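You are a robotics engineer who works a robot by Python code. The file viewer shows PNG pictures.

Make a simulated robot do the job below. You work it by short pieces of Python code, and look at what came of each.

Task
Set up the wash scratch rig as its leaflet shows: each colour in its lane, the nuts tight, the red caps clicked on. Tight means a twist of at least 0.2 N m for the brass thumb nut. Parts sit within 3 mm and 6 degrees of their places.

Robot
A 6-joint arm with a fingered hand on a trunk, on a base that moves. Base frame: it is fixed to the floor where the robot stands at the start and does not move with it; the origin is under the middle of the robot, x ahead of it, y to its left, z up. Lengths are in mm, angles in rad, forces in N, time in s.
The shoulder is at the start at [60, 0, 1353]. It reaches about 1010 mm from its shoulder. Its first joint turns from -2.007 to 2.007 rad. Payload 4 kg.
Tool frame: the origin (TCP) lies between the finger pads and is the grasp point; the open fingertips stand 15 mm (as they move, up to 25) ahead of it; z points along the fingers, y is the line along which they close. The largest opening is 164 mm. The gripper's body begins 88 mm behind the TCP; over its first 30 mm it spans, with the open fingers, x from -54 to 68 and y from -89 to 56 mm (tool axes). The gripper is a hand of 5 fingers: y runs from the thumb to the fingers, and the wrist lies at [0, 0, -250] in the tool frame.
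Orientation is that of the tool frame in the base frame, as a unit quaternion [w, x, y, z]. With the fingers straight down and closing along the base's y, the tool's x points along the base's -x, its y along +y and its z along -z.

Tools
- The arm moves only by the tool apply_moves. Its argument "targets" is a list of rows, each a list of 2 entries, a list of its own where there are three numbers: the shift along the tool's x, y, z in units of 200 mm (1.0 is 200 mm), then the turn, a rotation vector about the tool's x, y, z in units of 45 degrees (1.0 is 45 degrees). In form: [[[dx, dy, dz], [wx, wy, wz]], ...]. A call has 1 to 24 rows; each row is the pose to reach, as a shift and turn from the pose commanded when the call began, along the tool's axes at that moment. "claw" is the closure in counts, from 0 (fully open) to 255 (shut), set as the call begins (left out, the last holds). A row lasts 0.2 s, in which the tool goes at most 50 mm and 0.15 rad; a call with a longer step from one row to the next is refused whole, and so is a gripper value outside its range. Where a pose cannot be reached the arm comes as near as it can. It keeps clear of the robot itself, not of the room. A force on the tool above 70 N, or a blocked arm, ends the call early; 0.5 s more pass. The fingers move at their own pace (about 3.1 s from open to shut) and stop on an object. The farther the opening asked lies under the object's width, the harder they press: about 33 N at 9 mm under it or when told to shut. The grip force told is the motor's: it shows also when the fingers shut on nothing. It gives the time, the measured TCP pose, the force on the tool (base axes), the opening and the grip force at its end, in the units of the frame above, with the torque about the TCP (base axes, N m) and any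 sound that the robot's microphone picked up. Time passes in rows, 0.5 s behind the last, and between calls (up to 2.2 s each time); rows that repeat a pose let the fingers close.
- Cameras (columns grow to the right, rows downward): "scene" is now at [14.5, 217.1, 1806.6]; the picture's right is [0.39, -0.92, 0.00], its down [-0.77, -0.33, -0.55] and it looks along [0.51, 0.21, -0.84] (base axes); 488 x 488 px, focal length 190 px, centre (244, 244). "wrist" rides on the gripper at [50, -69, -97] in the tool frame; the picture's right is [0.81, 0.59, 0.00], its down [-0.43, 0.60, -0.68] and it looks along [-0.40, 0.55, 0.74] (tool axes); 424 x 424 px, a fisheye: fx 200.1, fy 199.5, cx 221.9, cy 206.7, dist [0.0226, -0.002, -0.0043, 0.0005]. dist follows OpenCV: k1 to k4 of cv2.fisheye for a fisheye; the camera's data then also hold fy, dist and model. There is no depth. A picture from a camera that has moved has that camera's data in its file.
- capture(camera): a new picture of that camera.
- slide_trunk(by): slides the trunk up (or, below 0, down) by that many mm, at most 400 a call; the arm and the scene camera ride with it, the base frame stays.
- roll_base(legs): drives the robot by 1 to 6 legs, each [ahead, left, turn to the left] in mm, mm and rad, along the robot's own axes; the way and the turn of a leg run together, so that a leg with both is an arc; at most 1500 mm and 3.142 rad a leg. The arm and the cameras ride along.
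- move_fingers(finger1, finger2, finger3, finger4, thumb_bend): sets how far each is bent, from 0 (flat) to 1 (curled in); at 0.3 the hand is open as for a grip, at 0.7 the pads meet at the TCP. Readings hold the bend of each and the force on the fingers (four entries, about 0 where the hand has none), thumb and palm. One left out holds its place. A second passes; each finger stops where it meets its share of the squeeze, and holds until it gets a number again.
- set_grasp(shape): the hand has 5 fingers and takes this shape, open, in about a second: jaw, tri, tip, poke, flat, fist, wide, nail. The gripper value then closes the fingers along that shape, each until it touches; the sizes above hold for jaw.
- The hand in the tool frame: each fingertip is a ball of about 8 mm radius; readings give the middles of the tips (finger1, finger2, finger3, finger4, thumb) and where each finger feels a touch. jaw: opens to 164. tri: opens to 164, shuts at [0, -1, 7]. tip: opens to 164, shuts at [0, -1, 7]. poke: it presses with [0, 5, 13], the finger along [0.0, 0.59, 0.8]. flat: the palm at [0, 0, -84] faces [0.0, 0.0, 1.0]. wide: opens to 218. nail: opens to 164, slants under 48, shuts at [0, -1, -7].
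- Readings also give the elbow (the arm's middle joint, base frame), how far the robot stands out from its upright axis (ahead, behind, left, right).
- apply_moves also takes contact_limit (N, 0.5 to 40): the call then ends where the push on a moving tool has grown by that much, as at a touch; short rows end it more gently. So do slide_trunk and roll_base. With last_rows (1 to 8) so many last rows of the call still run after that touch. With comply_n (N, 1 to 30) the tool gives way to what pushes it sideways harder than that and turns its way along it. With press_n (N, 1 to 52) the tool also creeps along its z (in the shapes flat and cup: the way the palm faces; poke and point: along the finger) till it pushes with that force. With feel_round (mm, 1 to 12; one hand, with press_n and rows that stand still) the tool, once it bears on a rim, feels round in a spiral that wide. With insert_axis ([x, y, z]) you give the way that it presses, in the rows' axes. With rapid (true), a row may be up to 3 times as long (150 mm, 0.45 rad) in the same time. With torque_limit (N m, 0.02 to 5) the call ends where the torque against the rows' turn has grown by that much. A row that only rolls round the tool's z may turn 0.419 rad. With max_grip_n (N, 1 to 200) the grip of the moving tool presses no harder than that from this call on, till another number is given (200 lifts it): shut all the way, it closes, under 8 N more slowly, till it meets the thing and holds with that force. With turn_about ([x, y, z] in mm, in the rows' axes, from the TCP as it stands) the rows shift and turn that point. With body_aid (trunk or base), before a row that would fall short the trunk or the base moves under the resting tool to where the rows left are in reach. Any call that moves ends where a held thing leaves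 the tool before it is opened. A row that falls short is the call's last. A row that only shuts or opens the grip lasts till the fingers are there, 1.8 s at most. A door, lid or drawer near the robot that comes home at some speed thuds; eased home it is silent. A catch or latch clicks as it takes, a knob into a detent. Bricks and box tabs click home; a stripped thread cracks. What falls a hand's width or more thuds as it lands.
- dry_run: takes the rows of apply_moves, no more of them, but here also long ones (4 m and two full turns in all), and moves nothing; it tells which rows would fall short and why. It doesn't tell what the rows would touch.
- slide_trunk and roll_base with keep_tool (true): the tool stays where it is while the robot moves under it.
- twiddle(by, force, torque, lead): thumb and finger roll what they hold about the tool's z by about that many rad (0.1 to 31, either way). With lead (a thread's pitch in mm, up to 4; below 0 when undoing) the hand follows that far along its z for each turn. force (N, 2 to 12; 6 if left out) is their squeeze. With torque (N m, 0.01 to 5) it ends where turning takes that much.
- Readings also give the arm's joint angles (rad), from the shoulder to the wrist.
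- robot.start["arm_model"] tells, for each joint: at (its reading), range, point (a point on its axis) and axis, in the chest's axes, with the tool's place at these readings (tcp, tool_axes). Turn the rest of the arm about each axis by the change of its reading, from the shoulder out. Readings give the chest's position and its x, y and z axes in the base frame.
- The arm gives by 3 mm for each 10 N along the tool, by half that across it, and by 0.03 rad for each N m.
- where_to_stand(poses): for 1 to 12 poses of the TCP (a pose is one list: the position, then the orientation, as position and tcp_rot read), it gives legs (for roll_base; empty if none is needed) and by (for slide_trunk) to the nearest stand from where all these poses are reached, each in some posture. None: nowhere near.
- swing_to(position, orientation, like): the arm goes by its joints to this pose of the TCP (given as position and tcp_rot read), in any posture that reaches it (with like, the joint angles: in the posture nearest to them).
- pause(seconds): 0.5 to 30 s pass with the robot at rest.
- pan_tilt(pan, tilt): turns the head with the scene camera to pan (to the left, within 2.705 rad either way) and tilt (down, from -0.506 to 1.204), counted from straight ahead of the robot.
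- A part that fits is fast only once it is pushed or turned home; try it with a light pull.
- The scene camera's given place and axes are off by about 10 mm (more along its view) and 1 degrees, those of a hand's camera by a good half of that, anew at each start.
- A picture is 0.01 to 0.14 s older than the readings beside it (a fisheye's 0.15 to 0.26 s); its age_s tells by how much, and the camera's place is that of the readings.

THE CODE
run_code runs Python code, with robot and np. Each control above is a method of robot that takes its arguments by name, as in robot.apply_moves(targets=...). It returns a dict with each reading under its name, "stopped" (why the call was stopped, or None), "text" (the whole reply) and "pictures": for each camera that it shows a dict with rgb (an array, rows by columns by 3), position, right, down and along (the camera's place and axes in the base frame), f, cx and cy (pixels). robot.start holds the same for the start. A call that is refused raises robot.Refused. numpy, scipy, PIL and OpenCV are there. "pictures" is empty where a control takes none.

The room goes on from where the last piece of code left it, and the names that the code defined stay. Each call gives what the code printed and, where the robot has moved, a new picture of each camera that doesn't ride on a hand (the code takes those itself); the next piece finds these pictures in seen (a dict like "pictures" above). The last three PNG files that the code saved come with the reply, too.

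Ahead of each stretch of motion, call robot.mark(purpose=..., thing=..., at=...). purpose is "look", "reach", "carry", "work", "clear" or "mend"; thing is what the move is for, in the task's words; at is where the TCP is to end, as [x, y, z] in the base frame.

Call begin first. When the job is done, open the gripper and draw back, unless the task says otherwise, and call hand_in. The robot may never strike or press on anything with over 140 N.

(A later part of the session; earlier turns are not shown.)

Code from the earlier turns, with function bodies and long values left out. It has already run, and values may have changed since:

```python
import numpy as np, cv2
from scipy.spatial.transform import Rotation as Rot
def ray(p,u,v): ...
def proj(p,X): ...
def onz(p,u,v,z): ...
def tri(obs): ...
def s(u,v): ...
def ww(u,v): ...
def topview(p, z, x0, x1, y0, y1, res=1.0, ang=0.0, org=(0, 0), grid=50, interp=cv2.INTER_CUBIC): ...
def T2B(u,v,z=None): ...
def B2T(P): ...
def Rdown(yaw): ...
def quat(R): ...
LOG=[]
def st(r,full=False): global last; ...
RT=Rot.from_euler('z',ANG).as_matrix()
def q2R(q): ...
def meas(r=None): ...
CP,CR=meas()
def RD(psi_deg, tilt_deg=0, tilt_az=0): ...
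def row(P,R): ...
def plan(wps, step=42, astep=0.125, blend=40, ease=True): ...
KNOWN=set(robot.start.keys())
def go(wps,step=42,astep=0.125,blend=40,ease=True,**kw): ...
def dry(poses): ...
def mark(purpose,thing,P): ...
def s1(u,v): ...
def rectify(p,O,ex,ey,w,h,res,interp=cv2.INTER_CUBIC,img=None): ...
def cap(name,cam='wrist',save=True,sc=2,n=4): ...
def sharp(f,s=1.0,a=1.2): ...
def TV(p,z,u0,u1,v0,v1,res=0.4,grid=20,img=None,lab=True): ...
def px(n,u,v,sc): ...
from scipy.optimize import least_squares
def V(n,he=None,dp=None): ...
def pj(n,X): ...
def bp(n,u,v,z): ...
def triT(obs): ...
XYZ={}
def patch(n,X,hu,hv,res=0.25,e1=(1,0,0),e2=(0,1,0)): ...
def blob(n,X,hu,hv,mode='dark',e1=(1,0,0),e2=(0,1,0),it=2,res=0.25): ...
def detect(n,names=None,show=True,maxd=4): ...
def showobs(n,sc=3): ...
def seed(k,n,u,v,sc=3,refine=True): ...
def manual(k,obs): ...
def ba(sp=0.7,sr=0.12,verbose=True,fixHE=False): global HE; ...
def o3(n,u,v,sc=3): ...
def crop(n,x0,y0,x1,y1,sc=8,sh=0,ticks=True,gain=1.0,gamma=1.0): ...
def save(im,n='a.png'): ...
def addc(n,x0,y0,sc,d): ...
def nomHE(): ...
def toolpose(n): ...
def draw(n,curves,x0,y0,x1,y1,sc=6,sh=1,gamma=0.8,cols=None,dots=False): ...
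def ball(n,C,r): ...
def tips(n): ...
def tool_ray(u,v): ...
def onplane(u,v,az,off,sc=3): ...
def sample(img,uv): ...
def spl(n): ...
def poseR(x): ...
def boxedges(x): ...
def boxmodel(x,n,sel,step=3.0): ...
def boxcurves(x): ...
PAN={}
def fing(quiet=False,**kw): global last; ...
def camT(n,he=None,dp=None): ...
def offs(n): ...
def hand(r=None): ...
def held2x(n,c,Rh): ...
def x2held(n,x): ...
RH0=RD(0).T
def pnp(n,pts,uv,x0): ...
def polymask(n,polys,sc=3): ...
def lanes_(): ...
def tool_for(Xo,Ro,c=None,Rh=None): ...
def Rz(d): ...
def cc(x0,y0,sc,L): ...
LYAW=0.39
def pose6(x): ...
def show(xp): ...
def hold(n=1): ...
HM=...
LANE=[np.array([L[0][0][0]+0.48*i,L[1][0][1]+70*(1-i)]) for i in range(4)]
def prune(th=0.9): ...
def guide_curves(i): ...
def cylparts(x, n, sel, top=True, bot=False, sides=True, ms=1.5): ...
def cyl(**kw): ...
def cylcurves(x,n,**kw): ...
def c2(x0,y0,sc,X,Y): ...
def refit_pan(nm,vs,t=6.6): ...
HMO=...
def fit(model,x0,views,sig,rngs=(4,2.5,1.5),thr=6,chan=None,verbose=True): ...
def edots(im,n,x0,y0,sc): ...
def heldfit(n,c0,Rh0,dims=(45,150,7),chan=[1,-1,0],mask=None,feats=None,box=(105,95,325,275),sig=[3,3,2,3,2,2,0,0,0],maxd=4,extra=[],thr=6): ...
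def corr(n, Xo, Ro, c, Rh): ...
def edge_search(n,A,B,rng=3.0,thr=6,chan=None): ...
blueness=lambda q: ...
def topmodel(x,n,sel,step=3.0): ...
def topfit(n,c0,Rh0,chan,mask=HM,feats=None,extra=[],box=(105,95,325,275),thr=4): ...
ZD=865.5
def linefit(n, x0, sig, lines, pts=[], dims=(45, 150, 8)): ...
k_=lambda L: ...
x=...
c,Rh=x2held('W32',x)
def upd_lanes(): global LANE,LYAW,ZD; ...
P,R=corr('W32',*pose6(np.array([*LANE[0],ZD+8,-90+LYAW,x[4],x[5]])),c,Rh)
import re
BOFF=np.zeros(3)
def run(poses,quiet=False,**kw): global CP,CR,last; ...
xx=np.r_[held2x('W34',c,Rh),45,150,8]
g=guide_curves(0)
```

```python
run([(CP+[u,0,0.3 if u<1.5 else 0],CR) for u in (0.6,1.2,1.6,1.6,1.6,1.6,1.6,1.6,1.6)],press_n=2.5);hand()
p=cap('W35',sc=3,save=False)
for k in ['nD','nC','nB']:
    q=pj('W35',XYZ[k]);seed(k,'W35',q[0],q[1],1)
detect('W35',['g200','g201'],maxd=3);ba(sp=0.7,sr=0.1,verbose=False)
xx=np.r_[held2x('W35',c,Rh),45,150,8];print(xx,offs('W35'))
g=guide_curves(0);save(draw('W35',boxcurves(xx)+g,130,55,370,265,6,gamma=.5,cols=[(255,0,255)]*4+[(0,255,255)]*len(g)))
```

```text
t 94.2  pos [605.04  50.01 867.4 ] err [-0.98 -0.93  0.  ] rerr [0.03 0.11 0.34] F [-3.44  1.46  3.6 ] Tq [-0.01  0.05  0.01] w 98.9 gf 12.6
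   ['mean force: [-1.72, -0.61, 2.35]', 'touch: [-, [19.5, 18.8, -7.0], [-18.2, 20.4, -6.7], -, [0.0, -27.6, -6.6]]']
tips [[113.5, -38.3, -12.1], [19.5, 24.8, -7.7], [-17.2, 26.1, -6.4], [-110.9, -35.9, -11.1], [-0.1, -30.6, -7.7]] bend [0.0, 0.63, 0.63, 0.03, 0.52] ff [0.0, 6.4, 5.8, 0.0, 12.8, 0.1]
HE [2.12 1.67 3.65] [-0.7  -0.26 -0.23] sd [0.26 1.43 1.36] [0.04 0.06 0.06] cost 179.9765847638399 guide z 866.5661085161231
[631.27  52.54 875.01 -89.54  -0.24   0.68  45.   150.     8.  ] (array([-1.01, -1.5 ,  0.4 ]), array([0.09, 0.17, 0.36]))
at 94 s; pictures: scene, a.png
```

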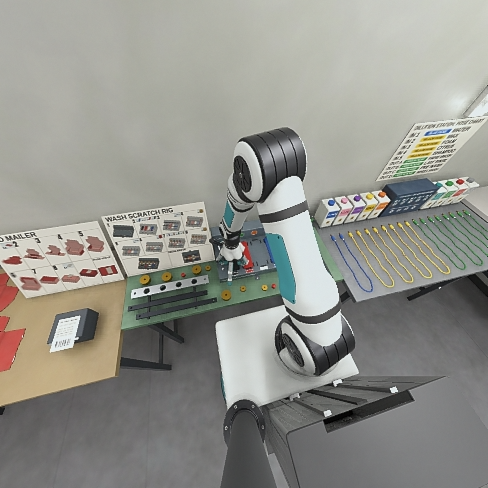

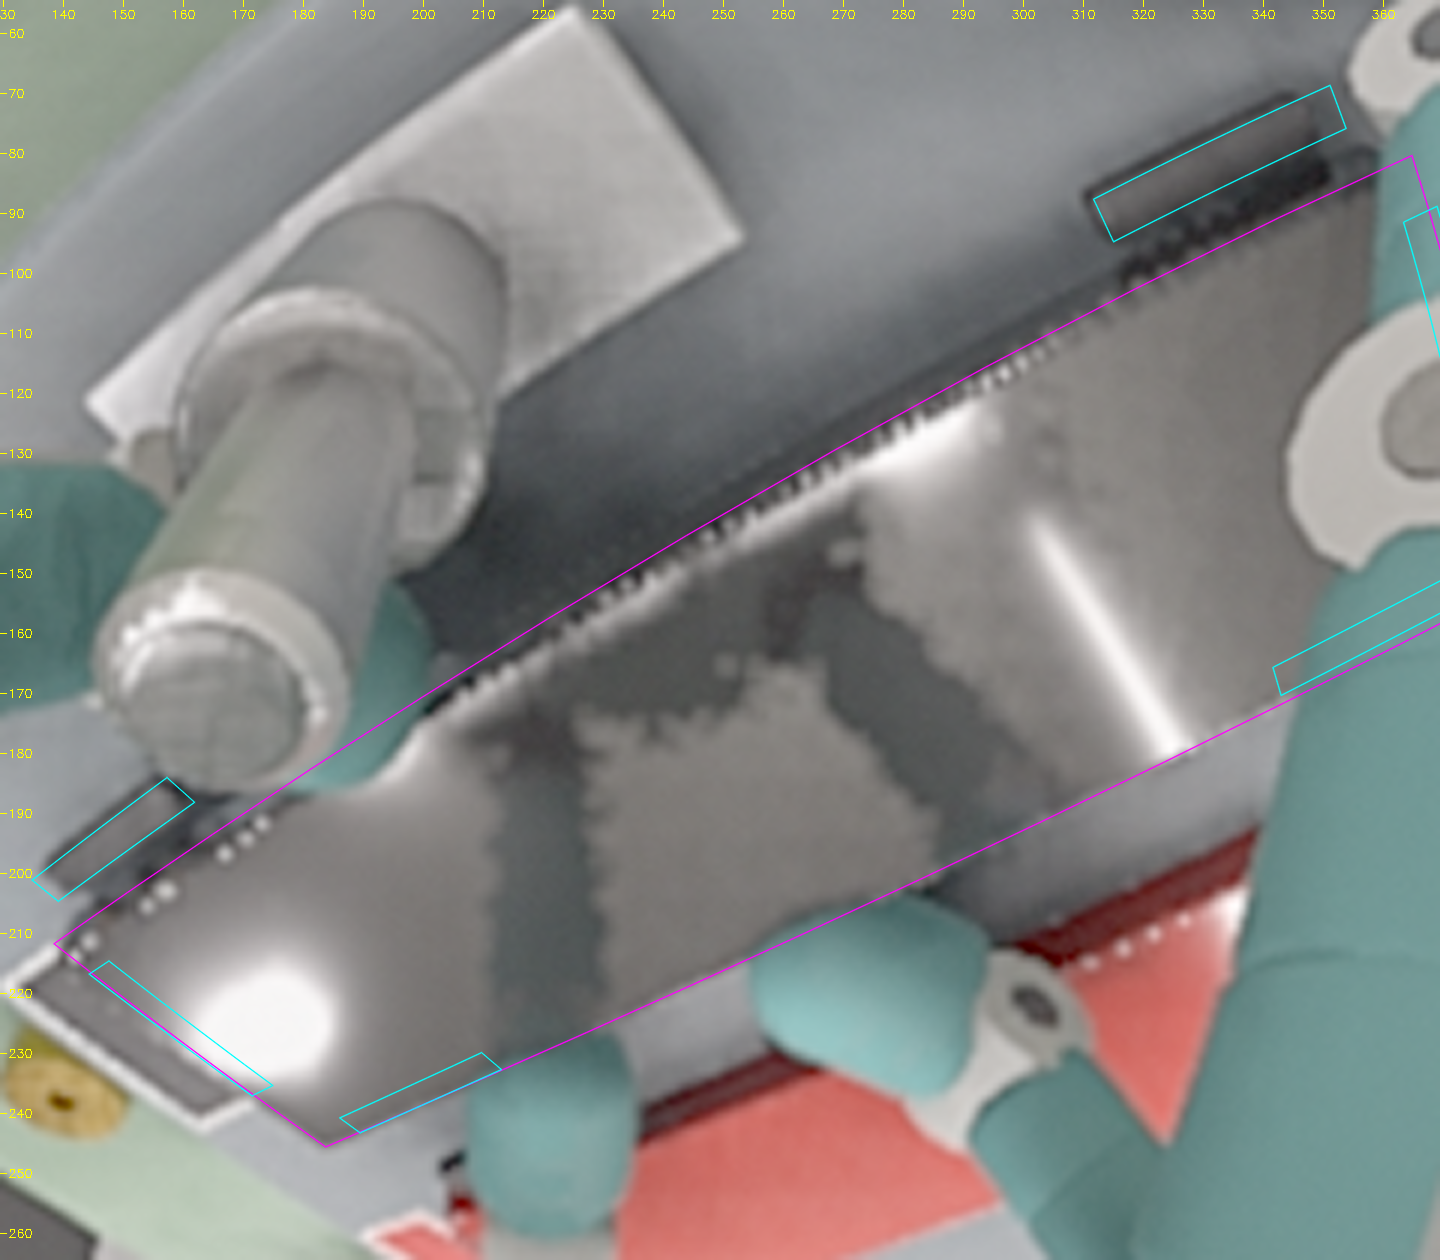

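```python
mark('clear','black panel',CP+[0,0,60])
run([(CP+[-0.4,0,z],CR) for z in (1,3,6,12,25,45,62)],claw=170);hand()
p=cap('W36',sc=3,save=False)
for k in ['nD','nC','nB','nA']:
    q=pj('W36',XYZ[k]);seed(k,'W36',q[0],q[1],1)
print(detect('W36',['g200','g201','g210','g211','lab1','lab3'],maxd=3));ba(sp=0.7,sr=0.1,verbose=False);prune();upd_lanes()
g=guide_curves(0)+guide_curves(1);b=boxcurves(np.r_[LANE[0],ZD+8,90.39,0,0,45,150,8])+boxcurves(np.r_[LANE[1],ZD+8,90.39,0,0,45,150,8])
save(draw('W36',b+g,120,45,360,265,6,gamma=.5,cols=[(255,0,255)]*8+[(0,255,255)]*len(g)))
```

```text
t 96.1  pos [605.51  49.62 929.5 ] err [-0.11 -1.32  0.1 ] rerr [ 0.11 -0.03  0.34] F [ 0.95 -0.56 -0.5 ] Tq [-0.   -0.02  0.  ] w 54.0 gf 0.0
tips [[112.5, -36.6, -9.7], [20.6, 29.4, -2.9], [-20.1, 29.3, -3.2], [-111.5, -36.8, -10.0], [0.0, -35.1, -4.1]] bend [0.0, 0.59, 0.59, 0.0, 0.5] ff [0.0, 0.1, 0.1, 0.1, 0.0, 0.0]
['g200', 'g201', 'lab3']
HE [2.11 1.61 3.7 ] [-0.71 -0.26 -0.23] sd [0.26 1.43 1.35] [0.04 0.06 0.06] cost 185.0382863739738 guide z 866.5827971969532
at 96 s; pictures: scene, a.png
```

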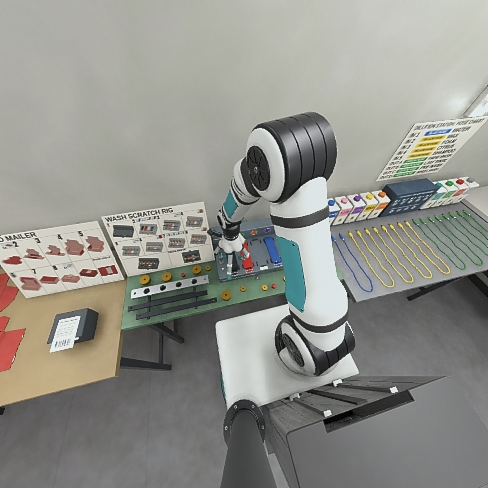

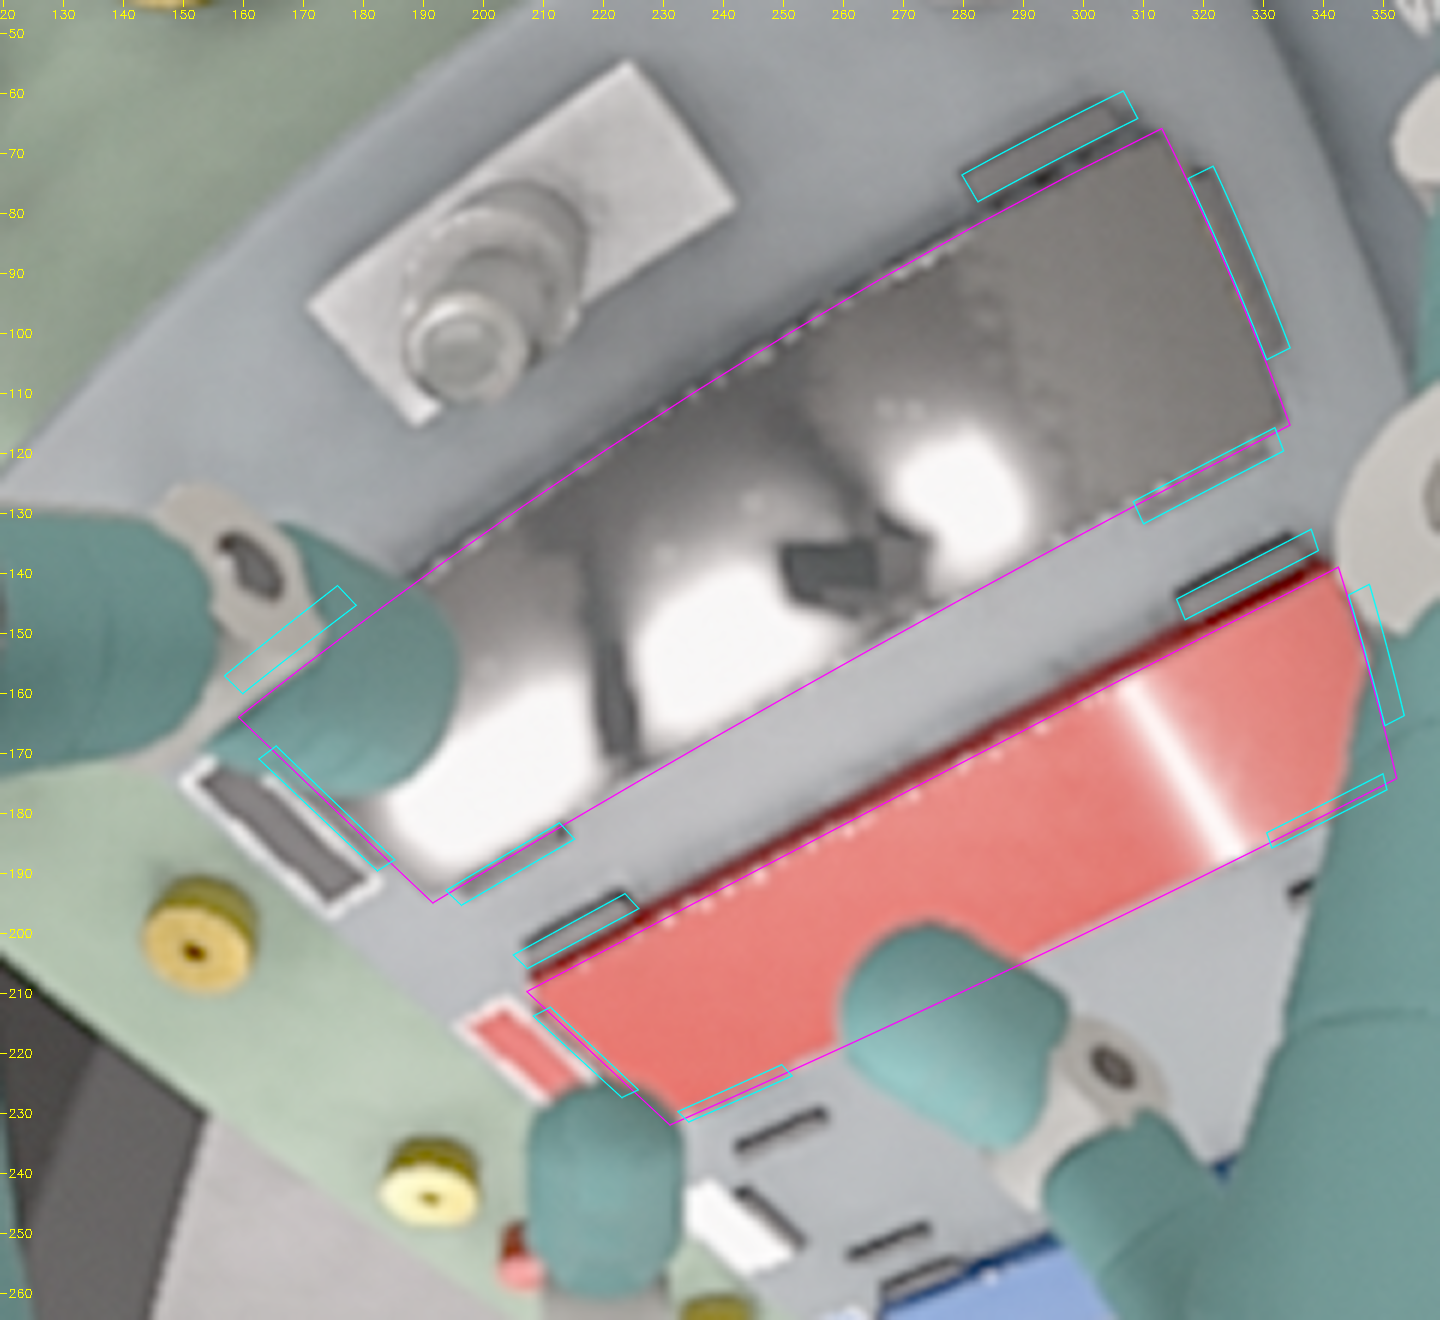

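```python
x=PAN['white'].copy();x[2]=838
Rg=poseR(x)@RD(0);Q=x[:3]+poseR(x)@[0,-26,0];Pg=Q-Rg@[0,-3.0,-7];print(Pg)
OFF=np.array([-0.3,-1,0])
mark('reach','white panel',Pg)
go([((603,20,955),RD(-84)),((660,-345,955),RD(-4)),(Pg-OFF+[0,0,75],Rg),(Pg-OFF+[0,0,22],Rg)],step=42,astep=0.14,blend=30,claw=174);hand()
p=cap('W37',sc=3);HM2=HMO+[[(1000,100),(1230,100),(1230,950),(920,950),(940,750),(1000,480)]];polymask('W37',HM2)
x=fit(boxmodel,x,['W37'],[3,3,1,2,0,0,0,0,0],rngs=(3,2,1.5))
c,Rh=x2held('W37',x);print(c,np.degrees(Rot.from_matrix(Rh@RH0.T).as_rotvec()),offs('W37'))
save(edots(draw('W37',boxcurves(x),105,45,375,275,5,gamma=0.9),'W37',105,45,5))
```

```text
[ 688.18 -361.88  831.  ]
t 100.5  pos [ 688.77 -361.82  851.4 ] err [ 0.3  -0.94 -1.6 ] rerr [ 0.06 -0.1   0.09] F [0.  0.  0.6] Tq [-0.01 -0.    0.  ] w 51.6 gf 0.0
tips [[111.9, -35.9, -10.1], [20.1, 28.6, -4.9], [-20.4, 27.9, -4.9], [-110.2, -35.5, -7.9], [-0.2, -33.3, -5.6]] bend [0.0, 0.61, 0.61, 0.04, 0.51] ff [0.0, 0.1, 0.1, 0.0, 0.0, 0.0]
x [ 682.6  -337.06  836.58    5.88    0.      0.     45.    150.      8.  ] sd [0.18 0.29 0.27 0.09 0.   0.   0.   0.   0.  ] [('W37', 89, 0.02)]
[25.56 -3.95 14.9 ] [ 0.13 -0.08 -0.09] (array([ 0.6 , -1.23, -1.55]), array([ 0.09, -0.12,  0.12]))
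at 101 s; pictures: scene, W37.png, a.png
```

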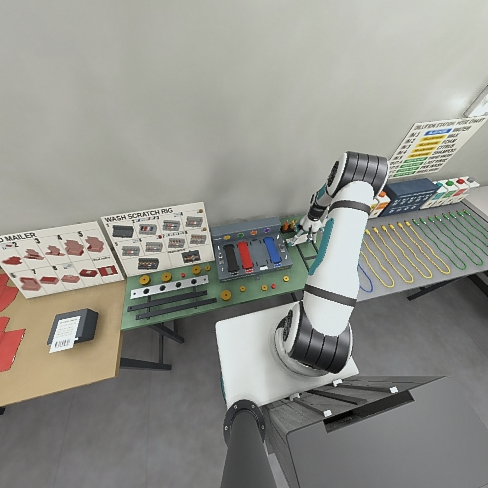

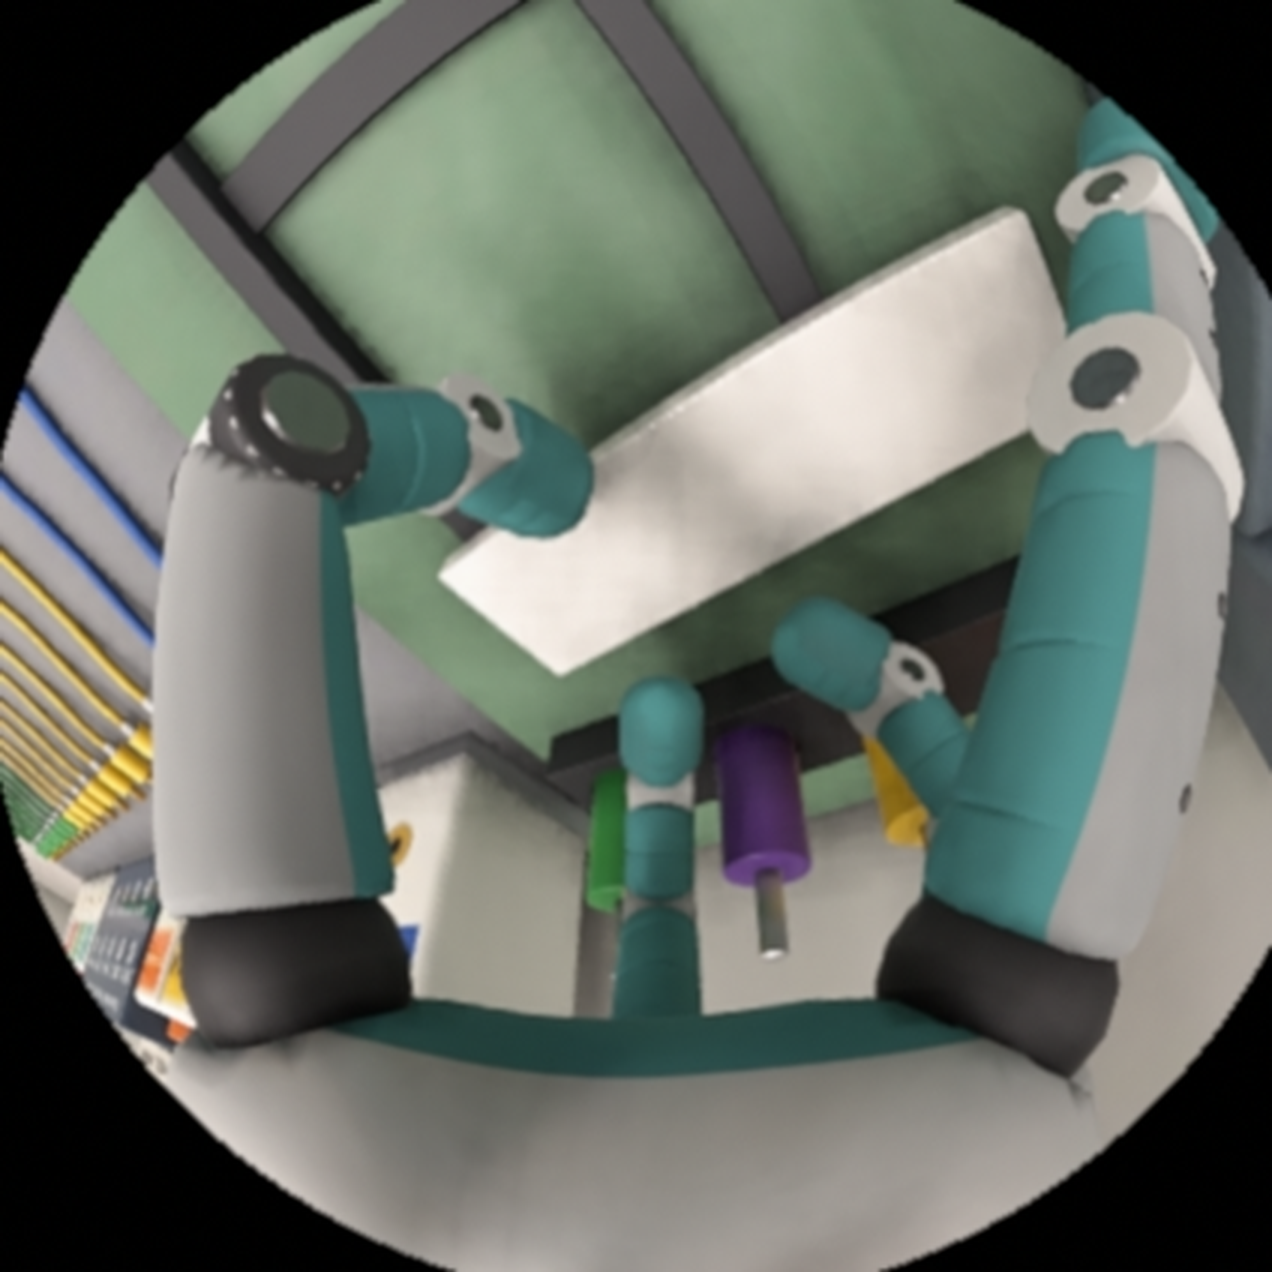

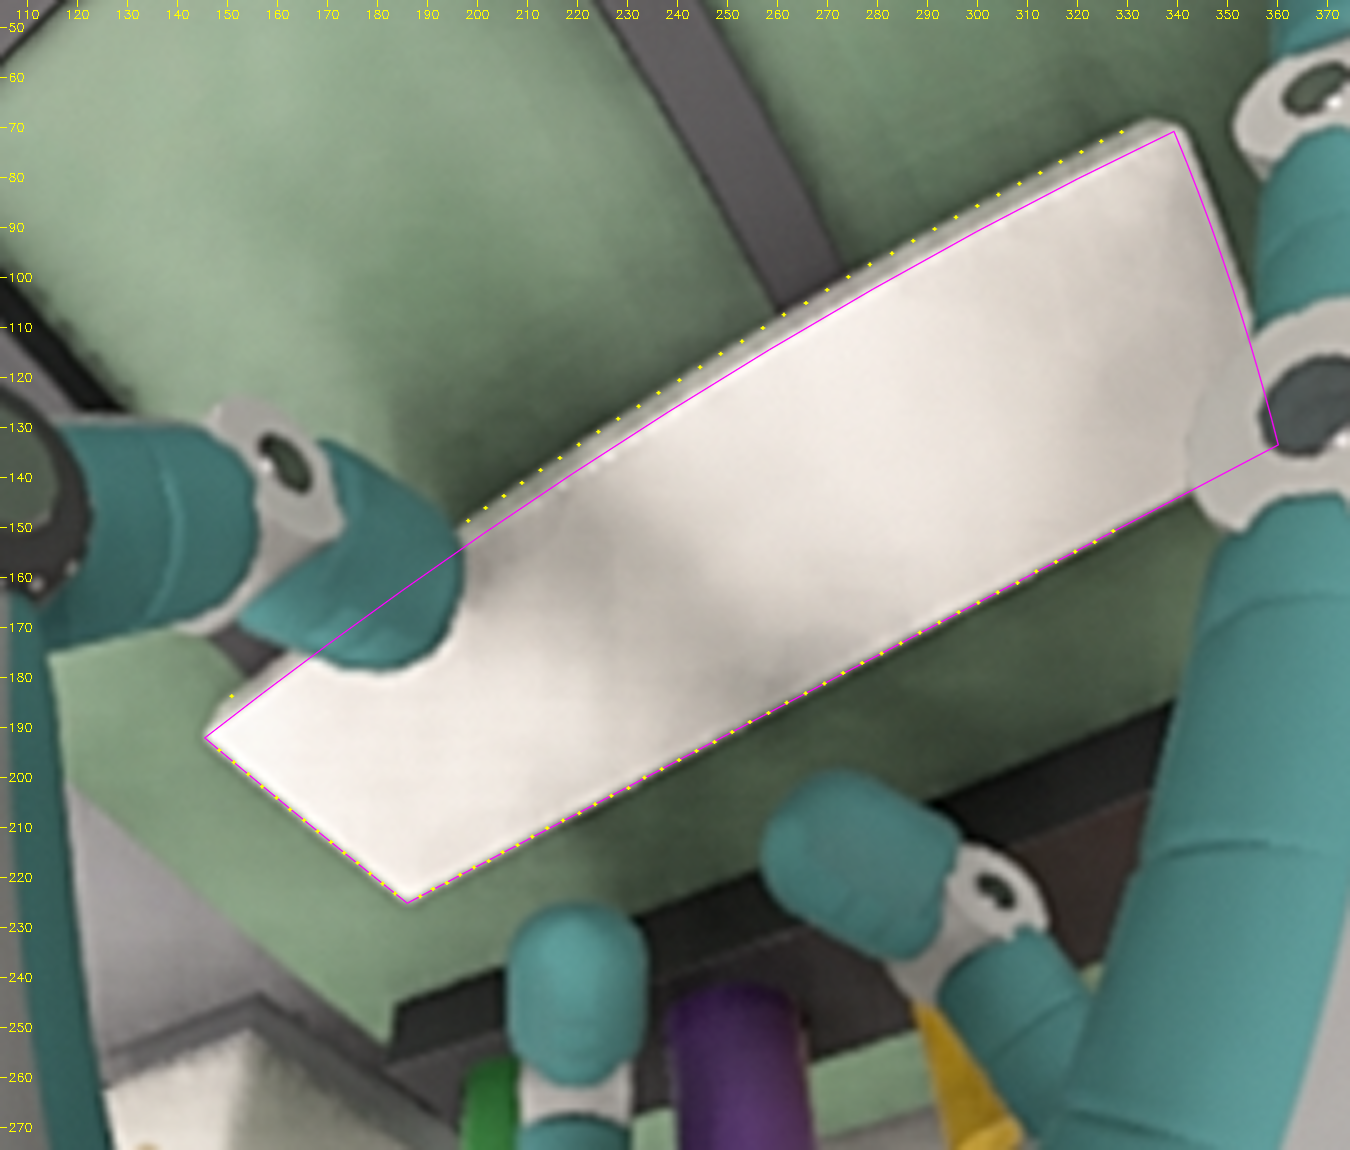

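```python
d=CR@[-0.4,-0.7,0]
go([(CP+d+[0,0,-7],CR),(CP+d+[0,0,-18.3],CR)],step=6,blend=2,contact_limit=5,ease=False);hand()
run([(CP+[0,0,-z],CR) for z in (0.5,2,3.5,5,6)],claw=180,contact_limit=5);hand()
if last['position'][2]<832.5 and last['gripper_width']>47:
    mark('carry','white panel',(605,-90,867))
    run([(CP+[0,0,z],CR) for z in (0,0,0.3,2,8,18,28)],claw=255);hand()
    ff=last['finger forces']
    if min(ff[1],ff[2],ff[4])>2.5:
        HC,HR=np.array([26,-3.0,-7]),RH0
        OFF=np.array([0,-1.5,0])
        P,R=tool_for(*pose6(np.array([*LANE[2],ZD+8+13,-90+LYAW,0,0])));print(P)
        go([((680,-358,955),RD(3)),((606,-215,958),RD(-45)),((603,-100,950),RD(-86)),(P-OFF+[0,0,45],R),(P-OFF,R)],step=32,astep=0.11,blend=25);hand()
        fing(finger1=0.0,finger4=0.0)
p=cap('W38',sc=3)
```

```text
t 101.7  pos [ 688.05 -361.86  835.  ] err [ 0.23 -0.51  0.3 ] rerr [ 0.06 -0.1  -0.06] F [ 0.7  -0.18  0.  ] Tq [-0.01  0.03  0.  ] w 51.6 gf 0.1
tips [[113.2, -36.5, -12.0], [20.1, 28.6, -4.9], [-20.4, 27.9, -4.9], [-110.2, -35.5, -7.9], [-0.2, -33.3, -5.6]] bend [0.0, 0.61, 0.61, 0.04, 0.51] ff [0.0, 0.0, 0.0, 0.0, 0.0, 0.1]
t 103.3 STOP pos [ 687.18 -361.57  831.1 ] err [-0.64 -0.22  0.  ] rerr [ 0.06 -0.1   0.09] F [0.05 0.67 0.5 ] Tq [0.05 0.02 0.01] w 48.3 gf 5.1
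   ['touch: [[96.0, -25.0, -6.4], [18.1, 19.5, -3.5], [-18.1, 18.8, -4.6], -, [-0.6, -26.1, -6.2]]', "stopped in row 5: the force on the tool changed by as much as was asked; the commanded pose now lies on the row's line, as far along as the tool got"]
tips [[99.7, -32.9, -0.1], [18.3, 26.1, -5.5], [-17.5, 26.1, -6.6], [-99.5, -31.5, 0.1], [0.6, -31.9, -7.1]] bend [0.17, 0.63, 0.63, 0.17, 0.52] ff [0.7, 2.6, 2.2, 0.0, 4.3, 0.1]
t 105.2  pos [ 687.22 -360.9   856.9 ] err [-0.6   0.45 -2.2 ] rerr [ 0.06 -0.1   0.04] F [-0.35  0.79  0.2 ] Tq [ 0.01  0.01 -0.02] w 48.2 gf 11.8
   ['touch: [[88.5, -23.2, -4.0], [18.1, 19.2, -1.0], [-18.7, 18.9, -2.0], -, [-1.5, -26.2, -4.4]]']
tips [[89.3, -30.3, 4.5], [18.0, 25.8, -6.5], [-17.4, 24.7, -7.5], [-91.7, -28.7, 4.2], [-0.5, -31.1, -8.3]] bend [0.26, 0.63, 0.63, 0.25, 0.52] ff [1.6, 6.8, 5.7, 0.0, 10.9, 0.0]
[605.6  -90.45 879.08]
t 110.7  pos [605.2  -88.99 881.1 ] err [-0.4  -0.04  2.02] rerr [-0.06 -0.22  0.06] F [ 0.47 -0.98 -1.  ] Tq [-0.01  0.02 -0.01] w 47.2 gf 12.0
   ['touch: [[88.6, -23.6, -3.5], [18.7, 18.6, -1.2], [-18.1, 17.7, -2.3], -, [-1.3, -25.5, -4.5]]']
tips [[89.3, -30.3, 4.5], [18.0, 25.8, -6.5], [-17.4, 24.7, -7.5], [-90.6, -29.7, 5.7], [-0.5, -31.1, -8.3]] bend [0.26, 0.63, 0.63, 0.26, 0.52] ff [1.9, 8.3, 4.7, 0.0, 11.0, 0.0]
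t 111.7 None tips [[105.9, -35.7, -7.8], [18.3, 25.1, -6.6], [-17.4, 24.7, -7.5], [-102.4, -32.8, -2.4], [-0.5, -31.1, -8.3]] bend [0.12, 0.63, 0.63, 0.16, 0.52] ff [0.0, 5.6, 6.0, 0.1, 11.5, 0.1] F [-0.18 -0.7  -0.7 ] w 91.3 gf 11.2 ['mean force: [0.01, -0.11, -0.64]', 'touch: [-, [19.2, 19.5, -0.6], [-18.2, 19.5, -2.0], -, [-0.7, -26.4, -5.2]]']
at 112 s; pictures: scene, W38.png
```

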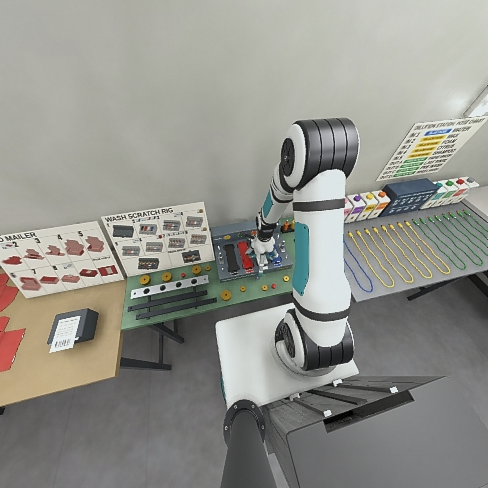

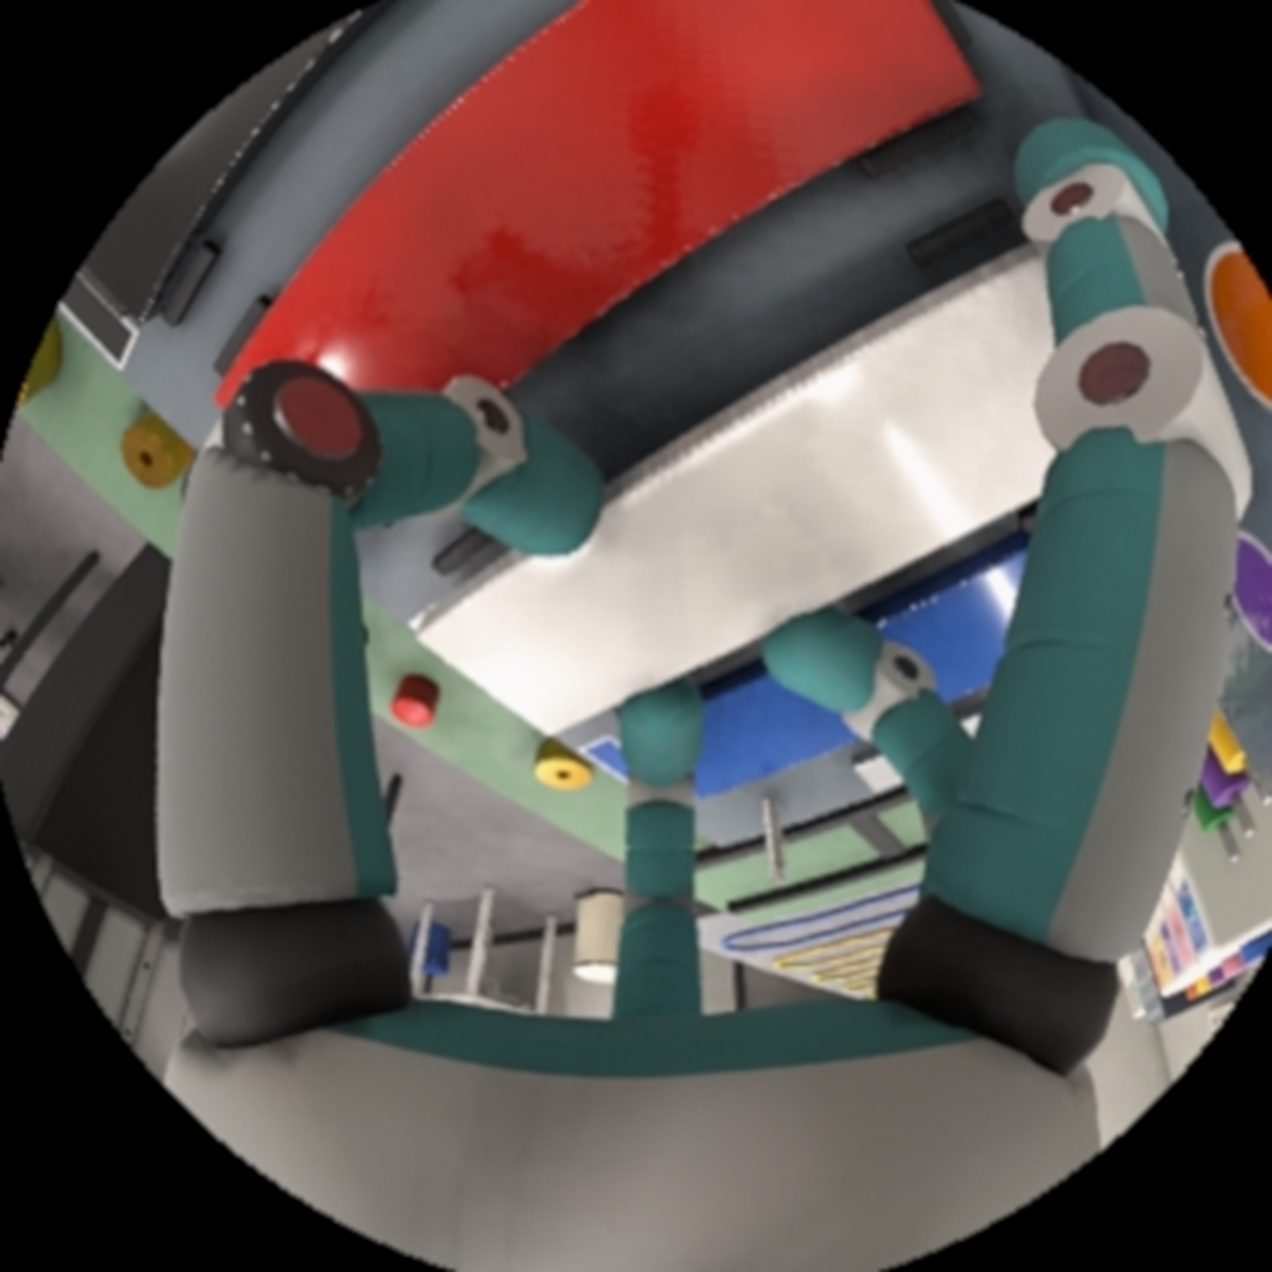

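```python
seed('nA','W38',563,775);seed('nC','W38',146,458);seed('sFR','W38',779,876,refine=False)
b=blob('W38',XYZ['g210'],14,6,'dark');print(b and b[:2],pj('W38',XYZ['g210']))
addc('W38',0,0,3,dict(g210=(961,234)))
def guide_curves(i):
    out=[];c=np.r_[LANE[i],ZD+3.3];R=Rz(LYAW)
    for du in (-61.6,61.6):
        for dv in (-26,26): out+=boxcurves(np.r_[c+R@[du,dv,0],LYAW,0,0,22,4,4])
    for du in (-78.6,78.6): out+=boxcurves(np.r_[c+R@[du,0,0],LYAW,0,0,4,28,4])
    return out
ba(sp=0.7,sr=0.1,verbose=False);prune();upd_lanes()
HM3=HM+[[(1015,100),(1260,100),(1260,950),(920,950),(940,750),(1020,480)]]
x,c,Rh=heldfit('W38',[25.5,-3.2,-5.5],RH0,dims=(45,150,8),chan=None,mask=HM3,extra=guide_curves(2),box=(125,45,365,265),sig=[2,1,1.5,2,3,2,0,0,0]);print(LANE[2],boxedges(x)[0][4:])
```

```text
None [320.39  77.25]
HE [2.12 1.59 3.69] [-0.72 -0.26 -0.23] sd [0.24 1.4  1.34] [0.04 0.06 0.06] cost 187.48605353727947 guide z 866.6177373563229
x [629.79 -86.83 886.3  -89.8    0.26  -0.25  45.   150.     8.  ] sd [0.85 0.25 0.54 0.21 0.69 0.36 0.   0.   0.  ] [('W38', 73, 0.11)]
held [24.82 -2.8  -4.55] [ 0.31 -0.48  0.24] offs [-0.58 -0.87  2.57] [-0.05 -0.23  0.05]
[631.54 -87.28] [[ 704.83 -109.03  877.87]
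 [ 704.68  -64.03  878.08]
 [ 554.68  -64.55  878.72]
 [ 554.83 -109.55  878.52]]
at 112 s; pictures: a.png
```

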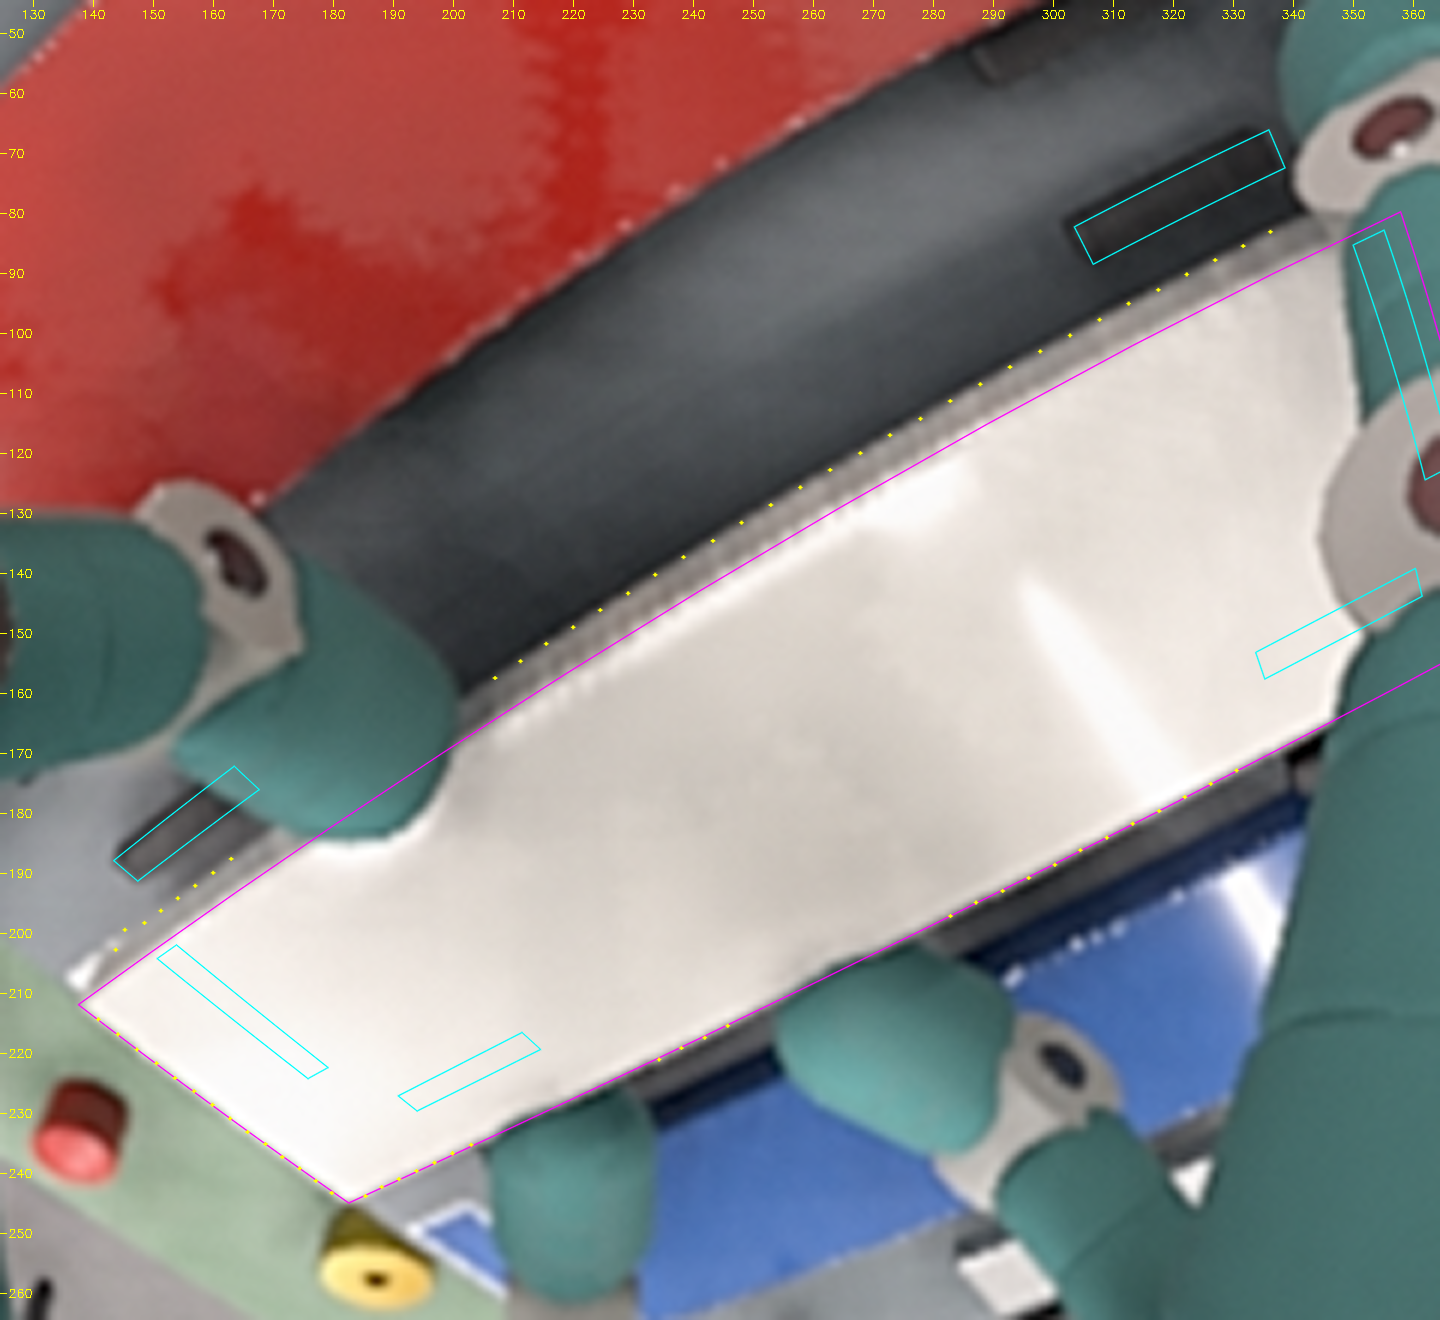

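```python
c[0]=25.4;c[1]=-3.0
P,R=corr('W38',*pose6(np.array([*LANE[2],ZD+8,-90+LYAW,x[4],x[5]])),c,Rh)
go([(P+[0,0,7],R),(P+[0,0,-3],R)],step=2.5,blend=1.5,contact_limit=5,ease=False);hand()
p=cap('W39',sc=3,save=False)
for k in ['nA','nC']:
    q=pj('W39',XYZ[k]);seed(k,'W39',q[0],q[1],1)
ba(sp=0.7,sr=0.1,verbose=False)
x,c,Rh=heldfit('W39',c,Rh,dims=(45,150,8),chan=None,mask=HM3,extra=guide_curves(2),box=(125,45,365,265),sig=[.5,1,1.5,2,3,2,0,0,0]);print(LANE[2],boxedges(x)[0][4:])
```

```text
t 113.5 STOP pos [605.28 -91.59 869.9 ] err [-1.5 -1.9 -0. ] rerr [-0.11  0.03  0.09] F [0.19 0.12 0.5 ] Tq [-0.   -0.02  0.02] w 93.7 gf 11.4
   ['touch: [-, [20.4, 18.9, -1.3], [-18.9, 18.4, -2.5], -, [0.1, -26.1, -4.7]]', "stopped in row 7: the force on the tool changed by as much as was asked; the commanded pose now lies on the row's line, as far along as the tool got"]
tips [[108.0, -37.0, -8.5], [18.3, 25.1, -6.6], [-17.4, 24.7, -7.5], [-104.0, -34.3, -4.0], [-0.5, -31.1, -8.3]] bend [0.09, 0.63, 0.63, 0.14, 0.52] ff [0.0, 5.4, 5.9, 0.0, 11.4, 0.0]
HE [2.15 1.57 3.68] [-0.73 -0.26 -0.22] sd [0.24 1.39 1.34] [0.04 0.06 0.06] cost 189.47688221300007 guide z 866.6175366055093
x [631.85 -88.6  874.6  -89.51  -1.51  -1.61  45.   150.     8.  ] sd [0.44 0.19 0.43 0.16 0.65 0.3  0.   0.   0.  ] [('W39', 66, 0.12)]
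held [25.23 -2.86 -4.32] [-1.37 -1.62  0.19] offs [-0.12 -2.07  0.38] [-0.14 -0.02  0.08]
[631.54 -87.28] [[ 706.79 -110.72  865.09]
 [ 706.4   -65.73  863.91]
 [ 556.46  -66.91  868.12]
 [ 556.85 -111.89  869.3 ]]
at 114 s; pictures: scene, a.png
```

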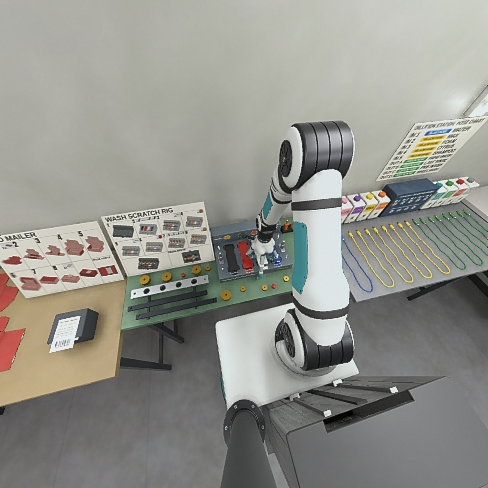

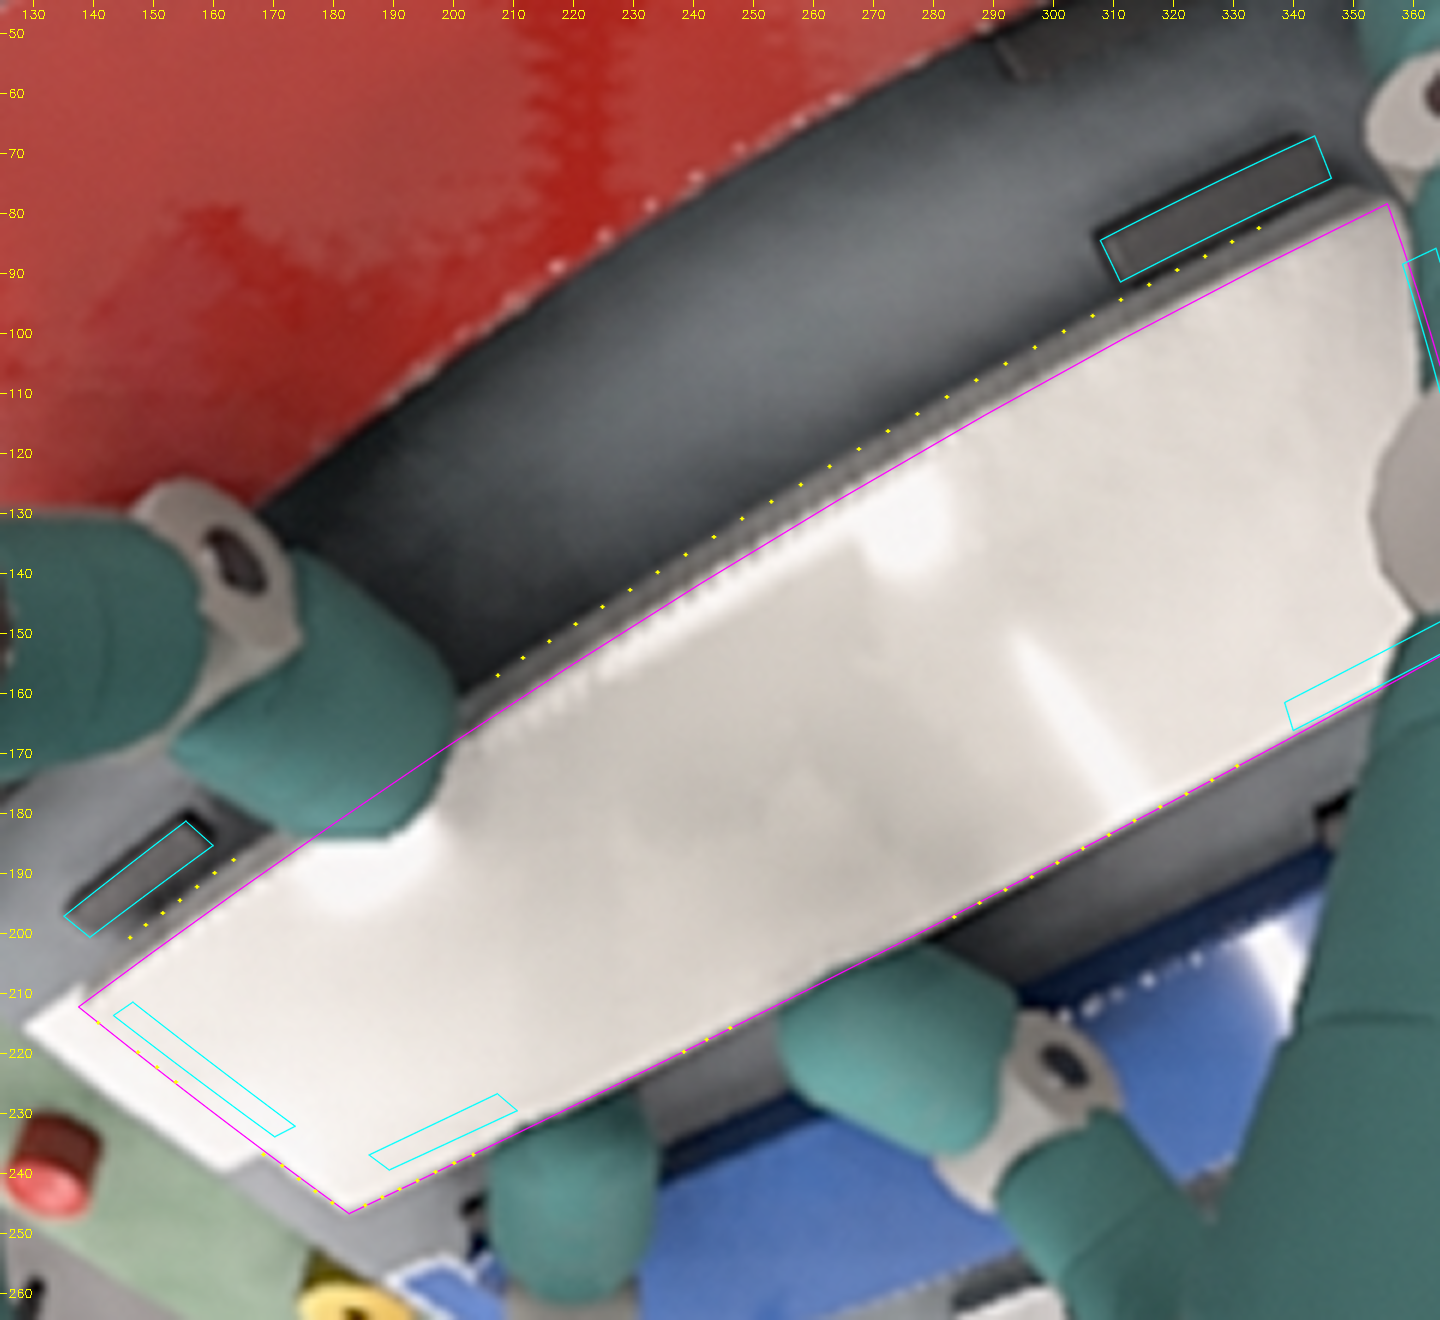

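```python
run([(CP+[0,v,0.3 if v<1.5 else 0],CR) for v in (0.6,1.2,1.6,1.6,1.6,1.6,1.6,1.6,1.6)],press_n=2.5);hand()
p=cap('W40',sc=3,save=False)
for k in ['nA','nC']:
    q=pj('W40',XYZ[k]);seed(k,'W40',q[0],q[1],1)
ba(sp=0.7,sr=0.1,verbose=False)
x,c,Rh=heldfit('W40',c,Rh,dims=(45,150,8),chan=None,mask=HM3,extra=guide_curves(2),box=(125,45,365,265),sig=[.5,1,1.5,2,3,2,0,0,0]);print(LANE[2],boxedges(x)[0][4:])
```

```text
t 115.5  pos [604.91 -89.28 867.8 ] err [-1.87 -1.19  0.  ] rerr [-0.03 -0.11  0.09] F [1.27 0.18 1.9 ] Tq [ 0.03 -0.02  0.  ] w 93.4 gf 12.2
   ['mean force: [0.42, -0.05, 1.32]', 'touch: [-, [20.4, 19.5, -0.9], [-18.9, 19.1, -1.9], -, [0.4, -26.5, -5.2]]']
tips [[108.0, -37.0, -8.5], [18.3, 25.1, -6.6], [-17.4, 24.7, -7.5], [-104.0, -34.3, -4.0], [-0.5, -31.1, -8.3]] bend [0.09, 0.63, 0.63, 0.14, 0.52] ff [0.1, 6.7, 6.2, 0.0, 12.2, 0.0]
HE [2.2  1.53 3.7 ] [-0.73 -0.26 -0.22] sd [0.23 1.38 1.34] [0.04 0.06 0.06] cost 190.49435505657894 guide z 866.5681960072327
x [630.72 -86.66 873.56 -89.97   0.56  -0.66  45.   150.     8.  ] sd [0.46 0.22 0.48 0.26 0.7  0.36 0.   0.   0.  ] [('W40', 69, 0.15)]
held [25.08 -3.02 -5.49] [ 0.62 -0.73  0.67] offs [-1.09 -1.9   0.24] [-0.05 -0.07  0.12]
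[631.54 -87.28] [[ 705.63 -109.03  864.48]
 [ 705.61  -64.03  864.92]
 [ 555.62  -64.13  866.65]
 [ 555.64 -109.13  866.21]]
at 116 s; pictures: scene, a.png
```

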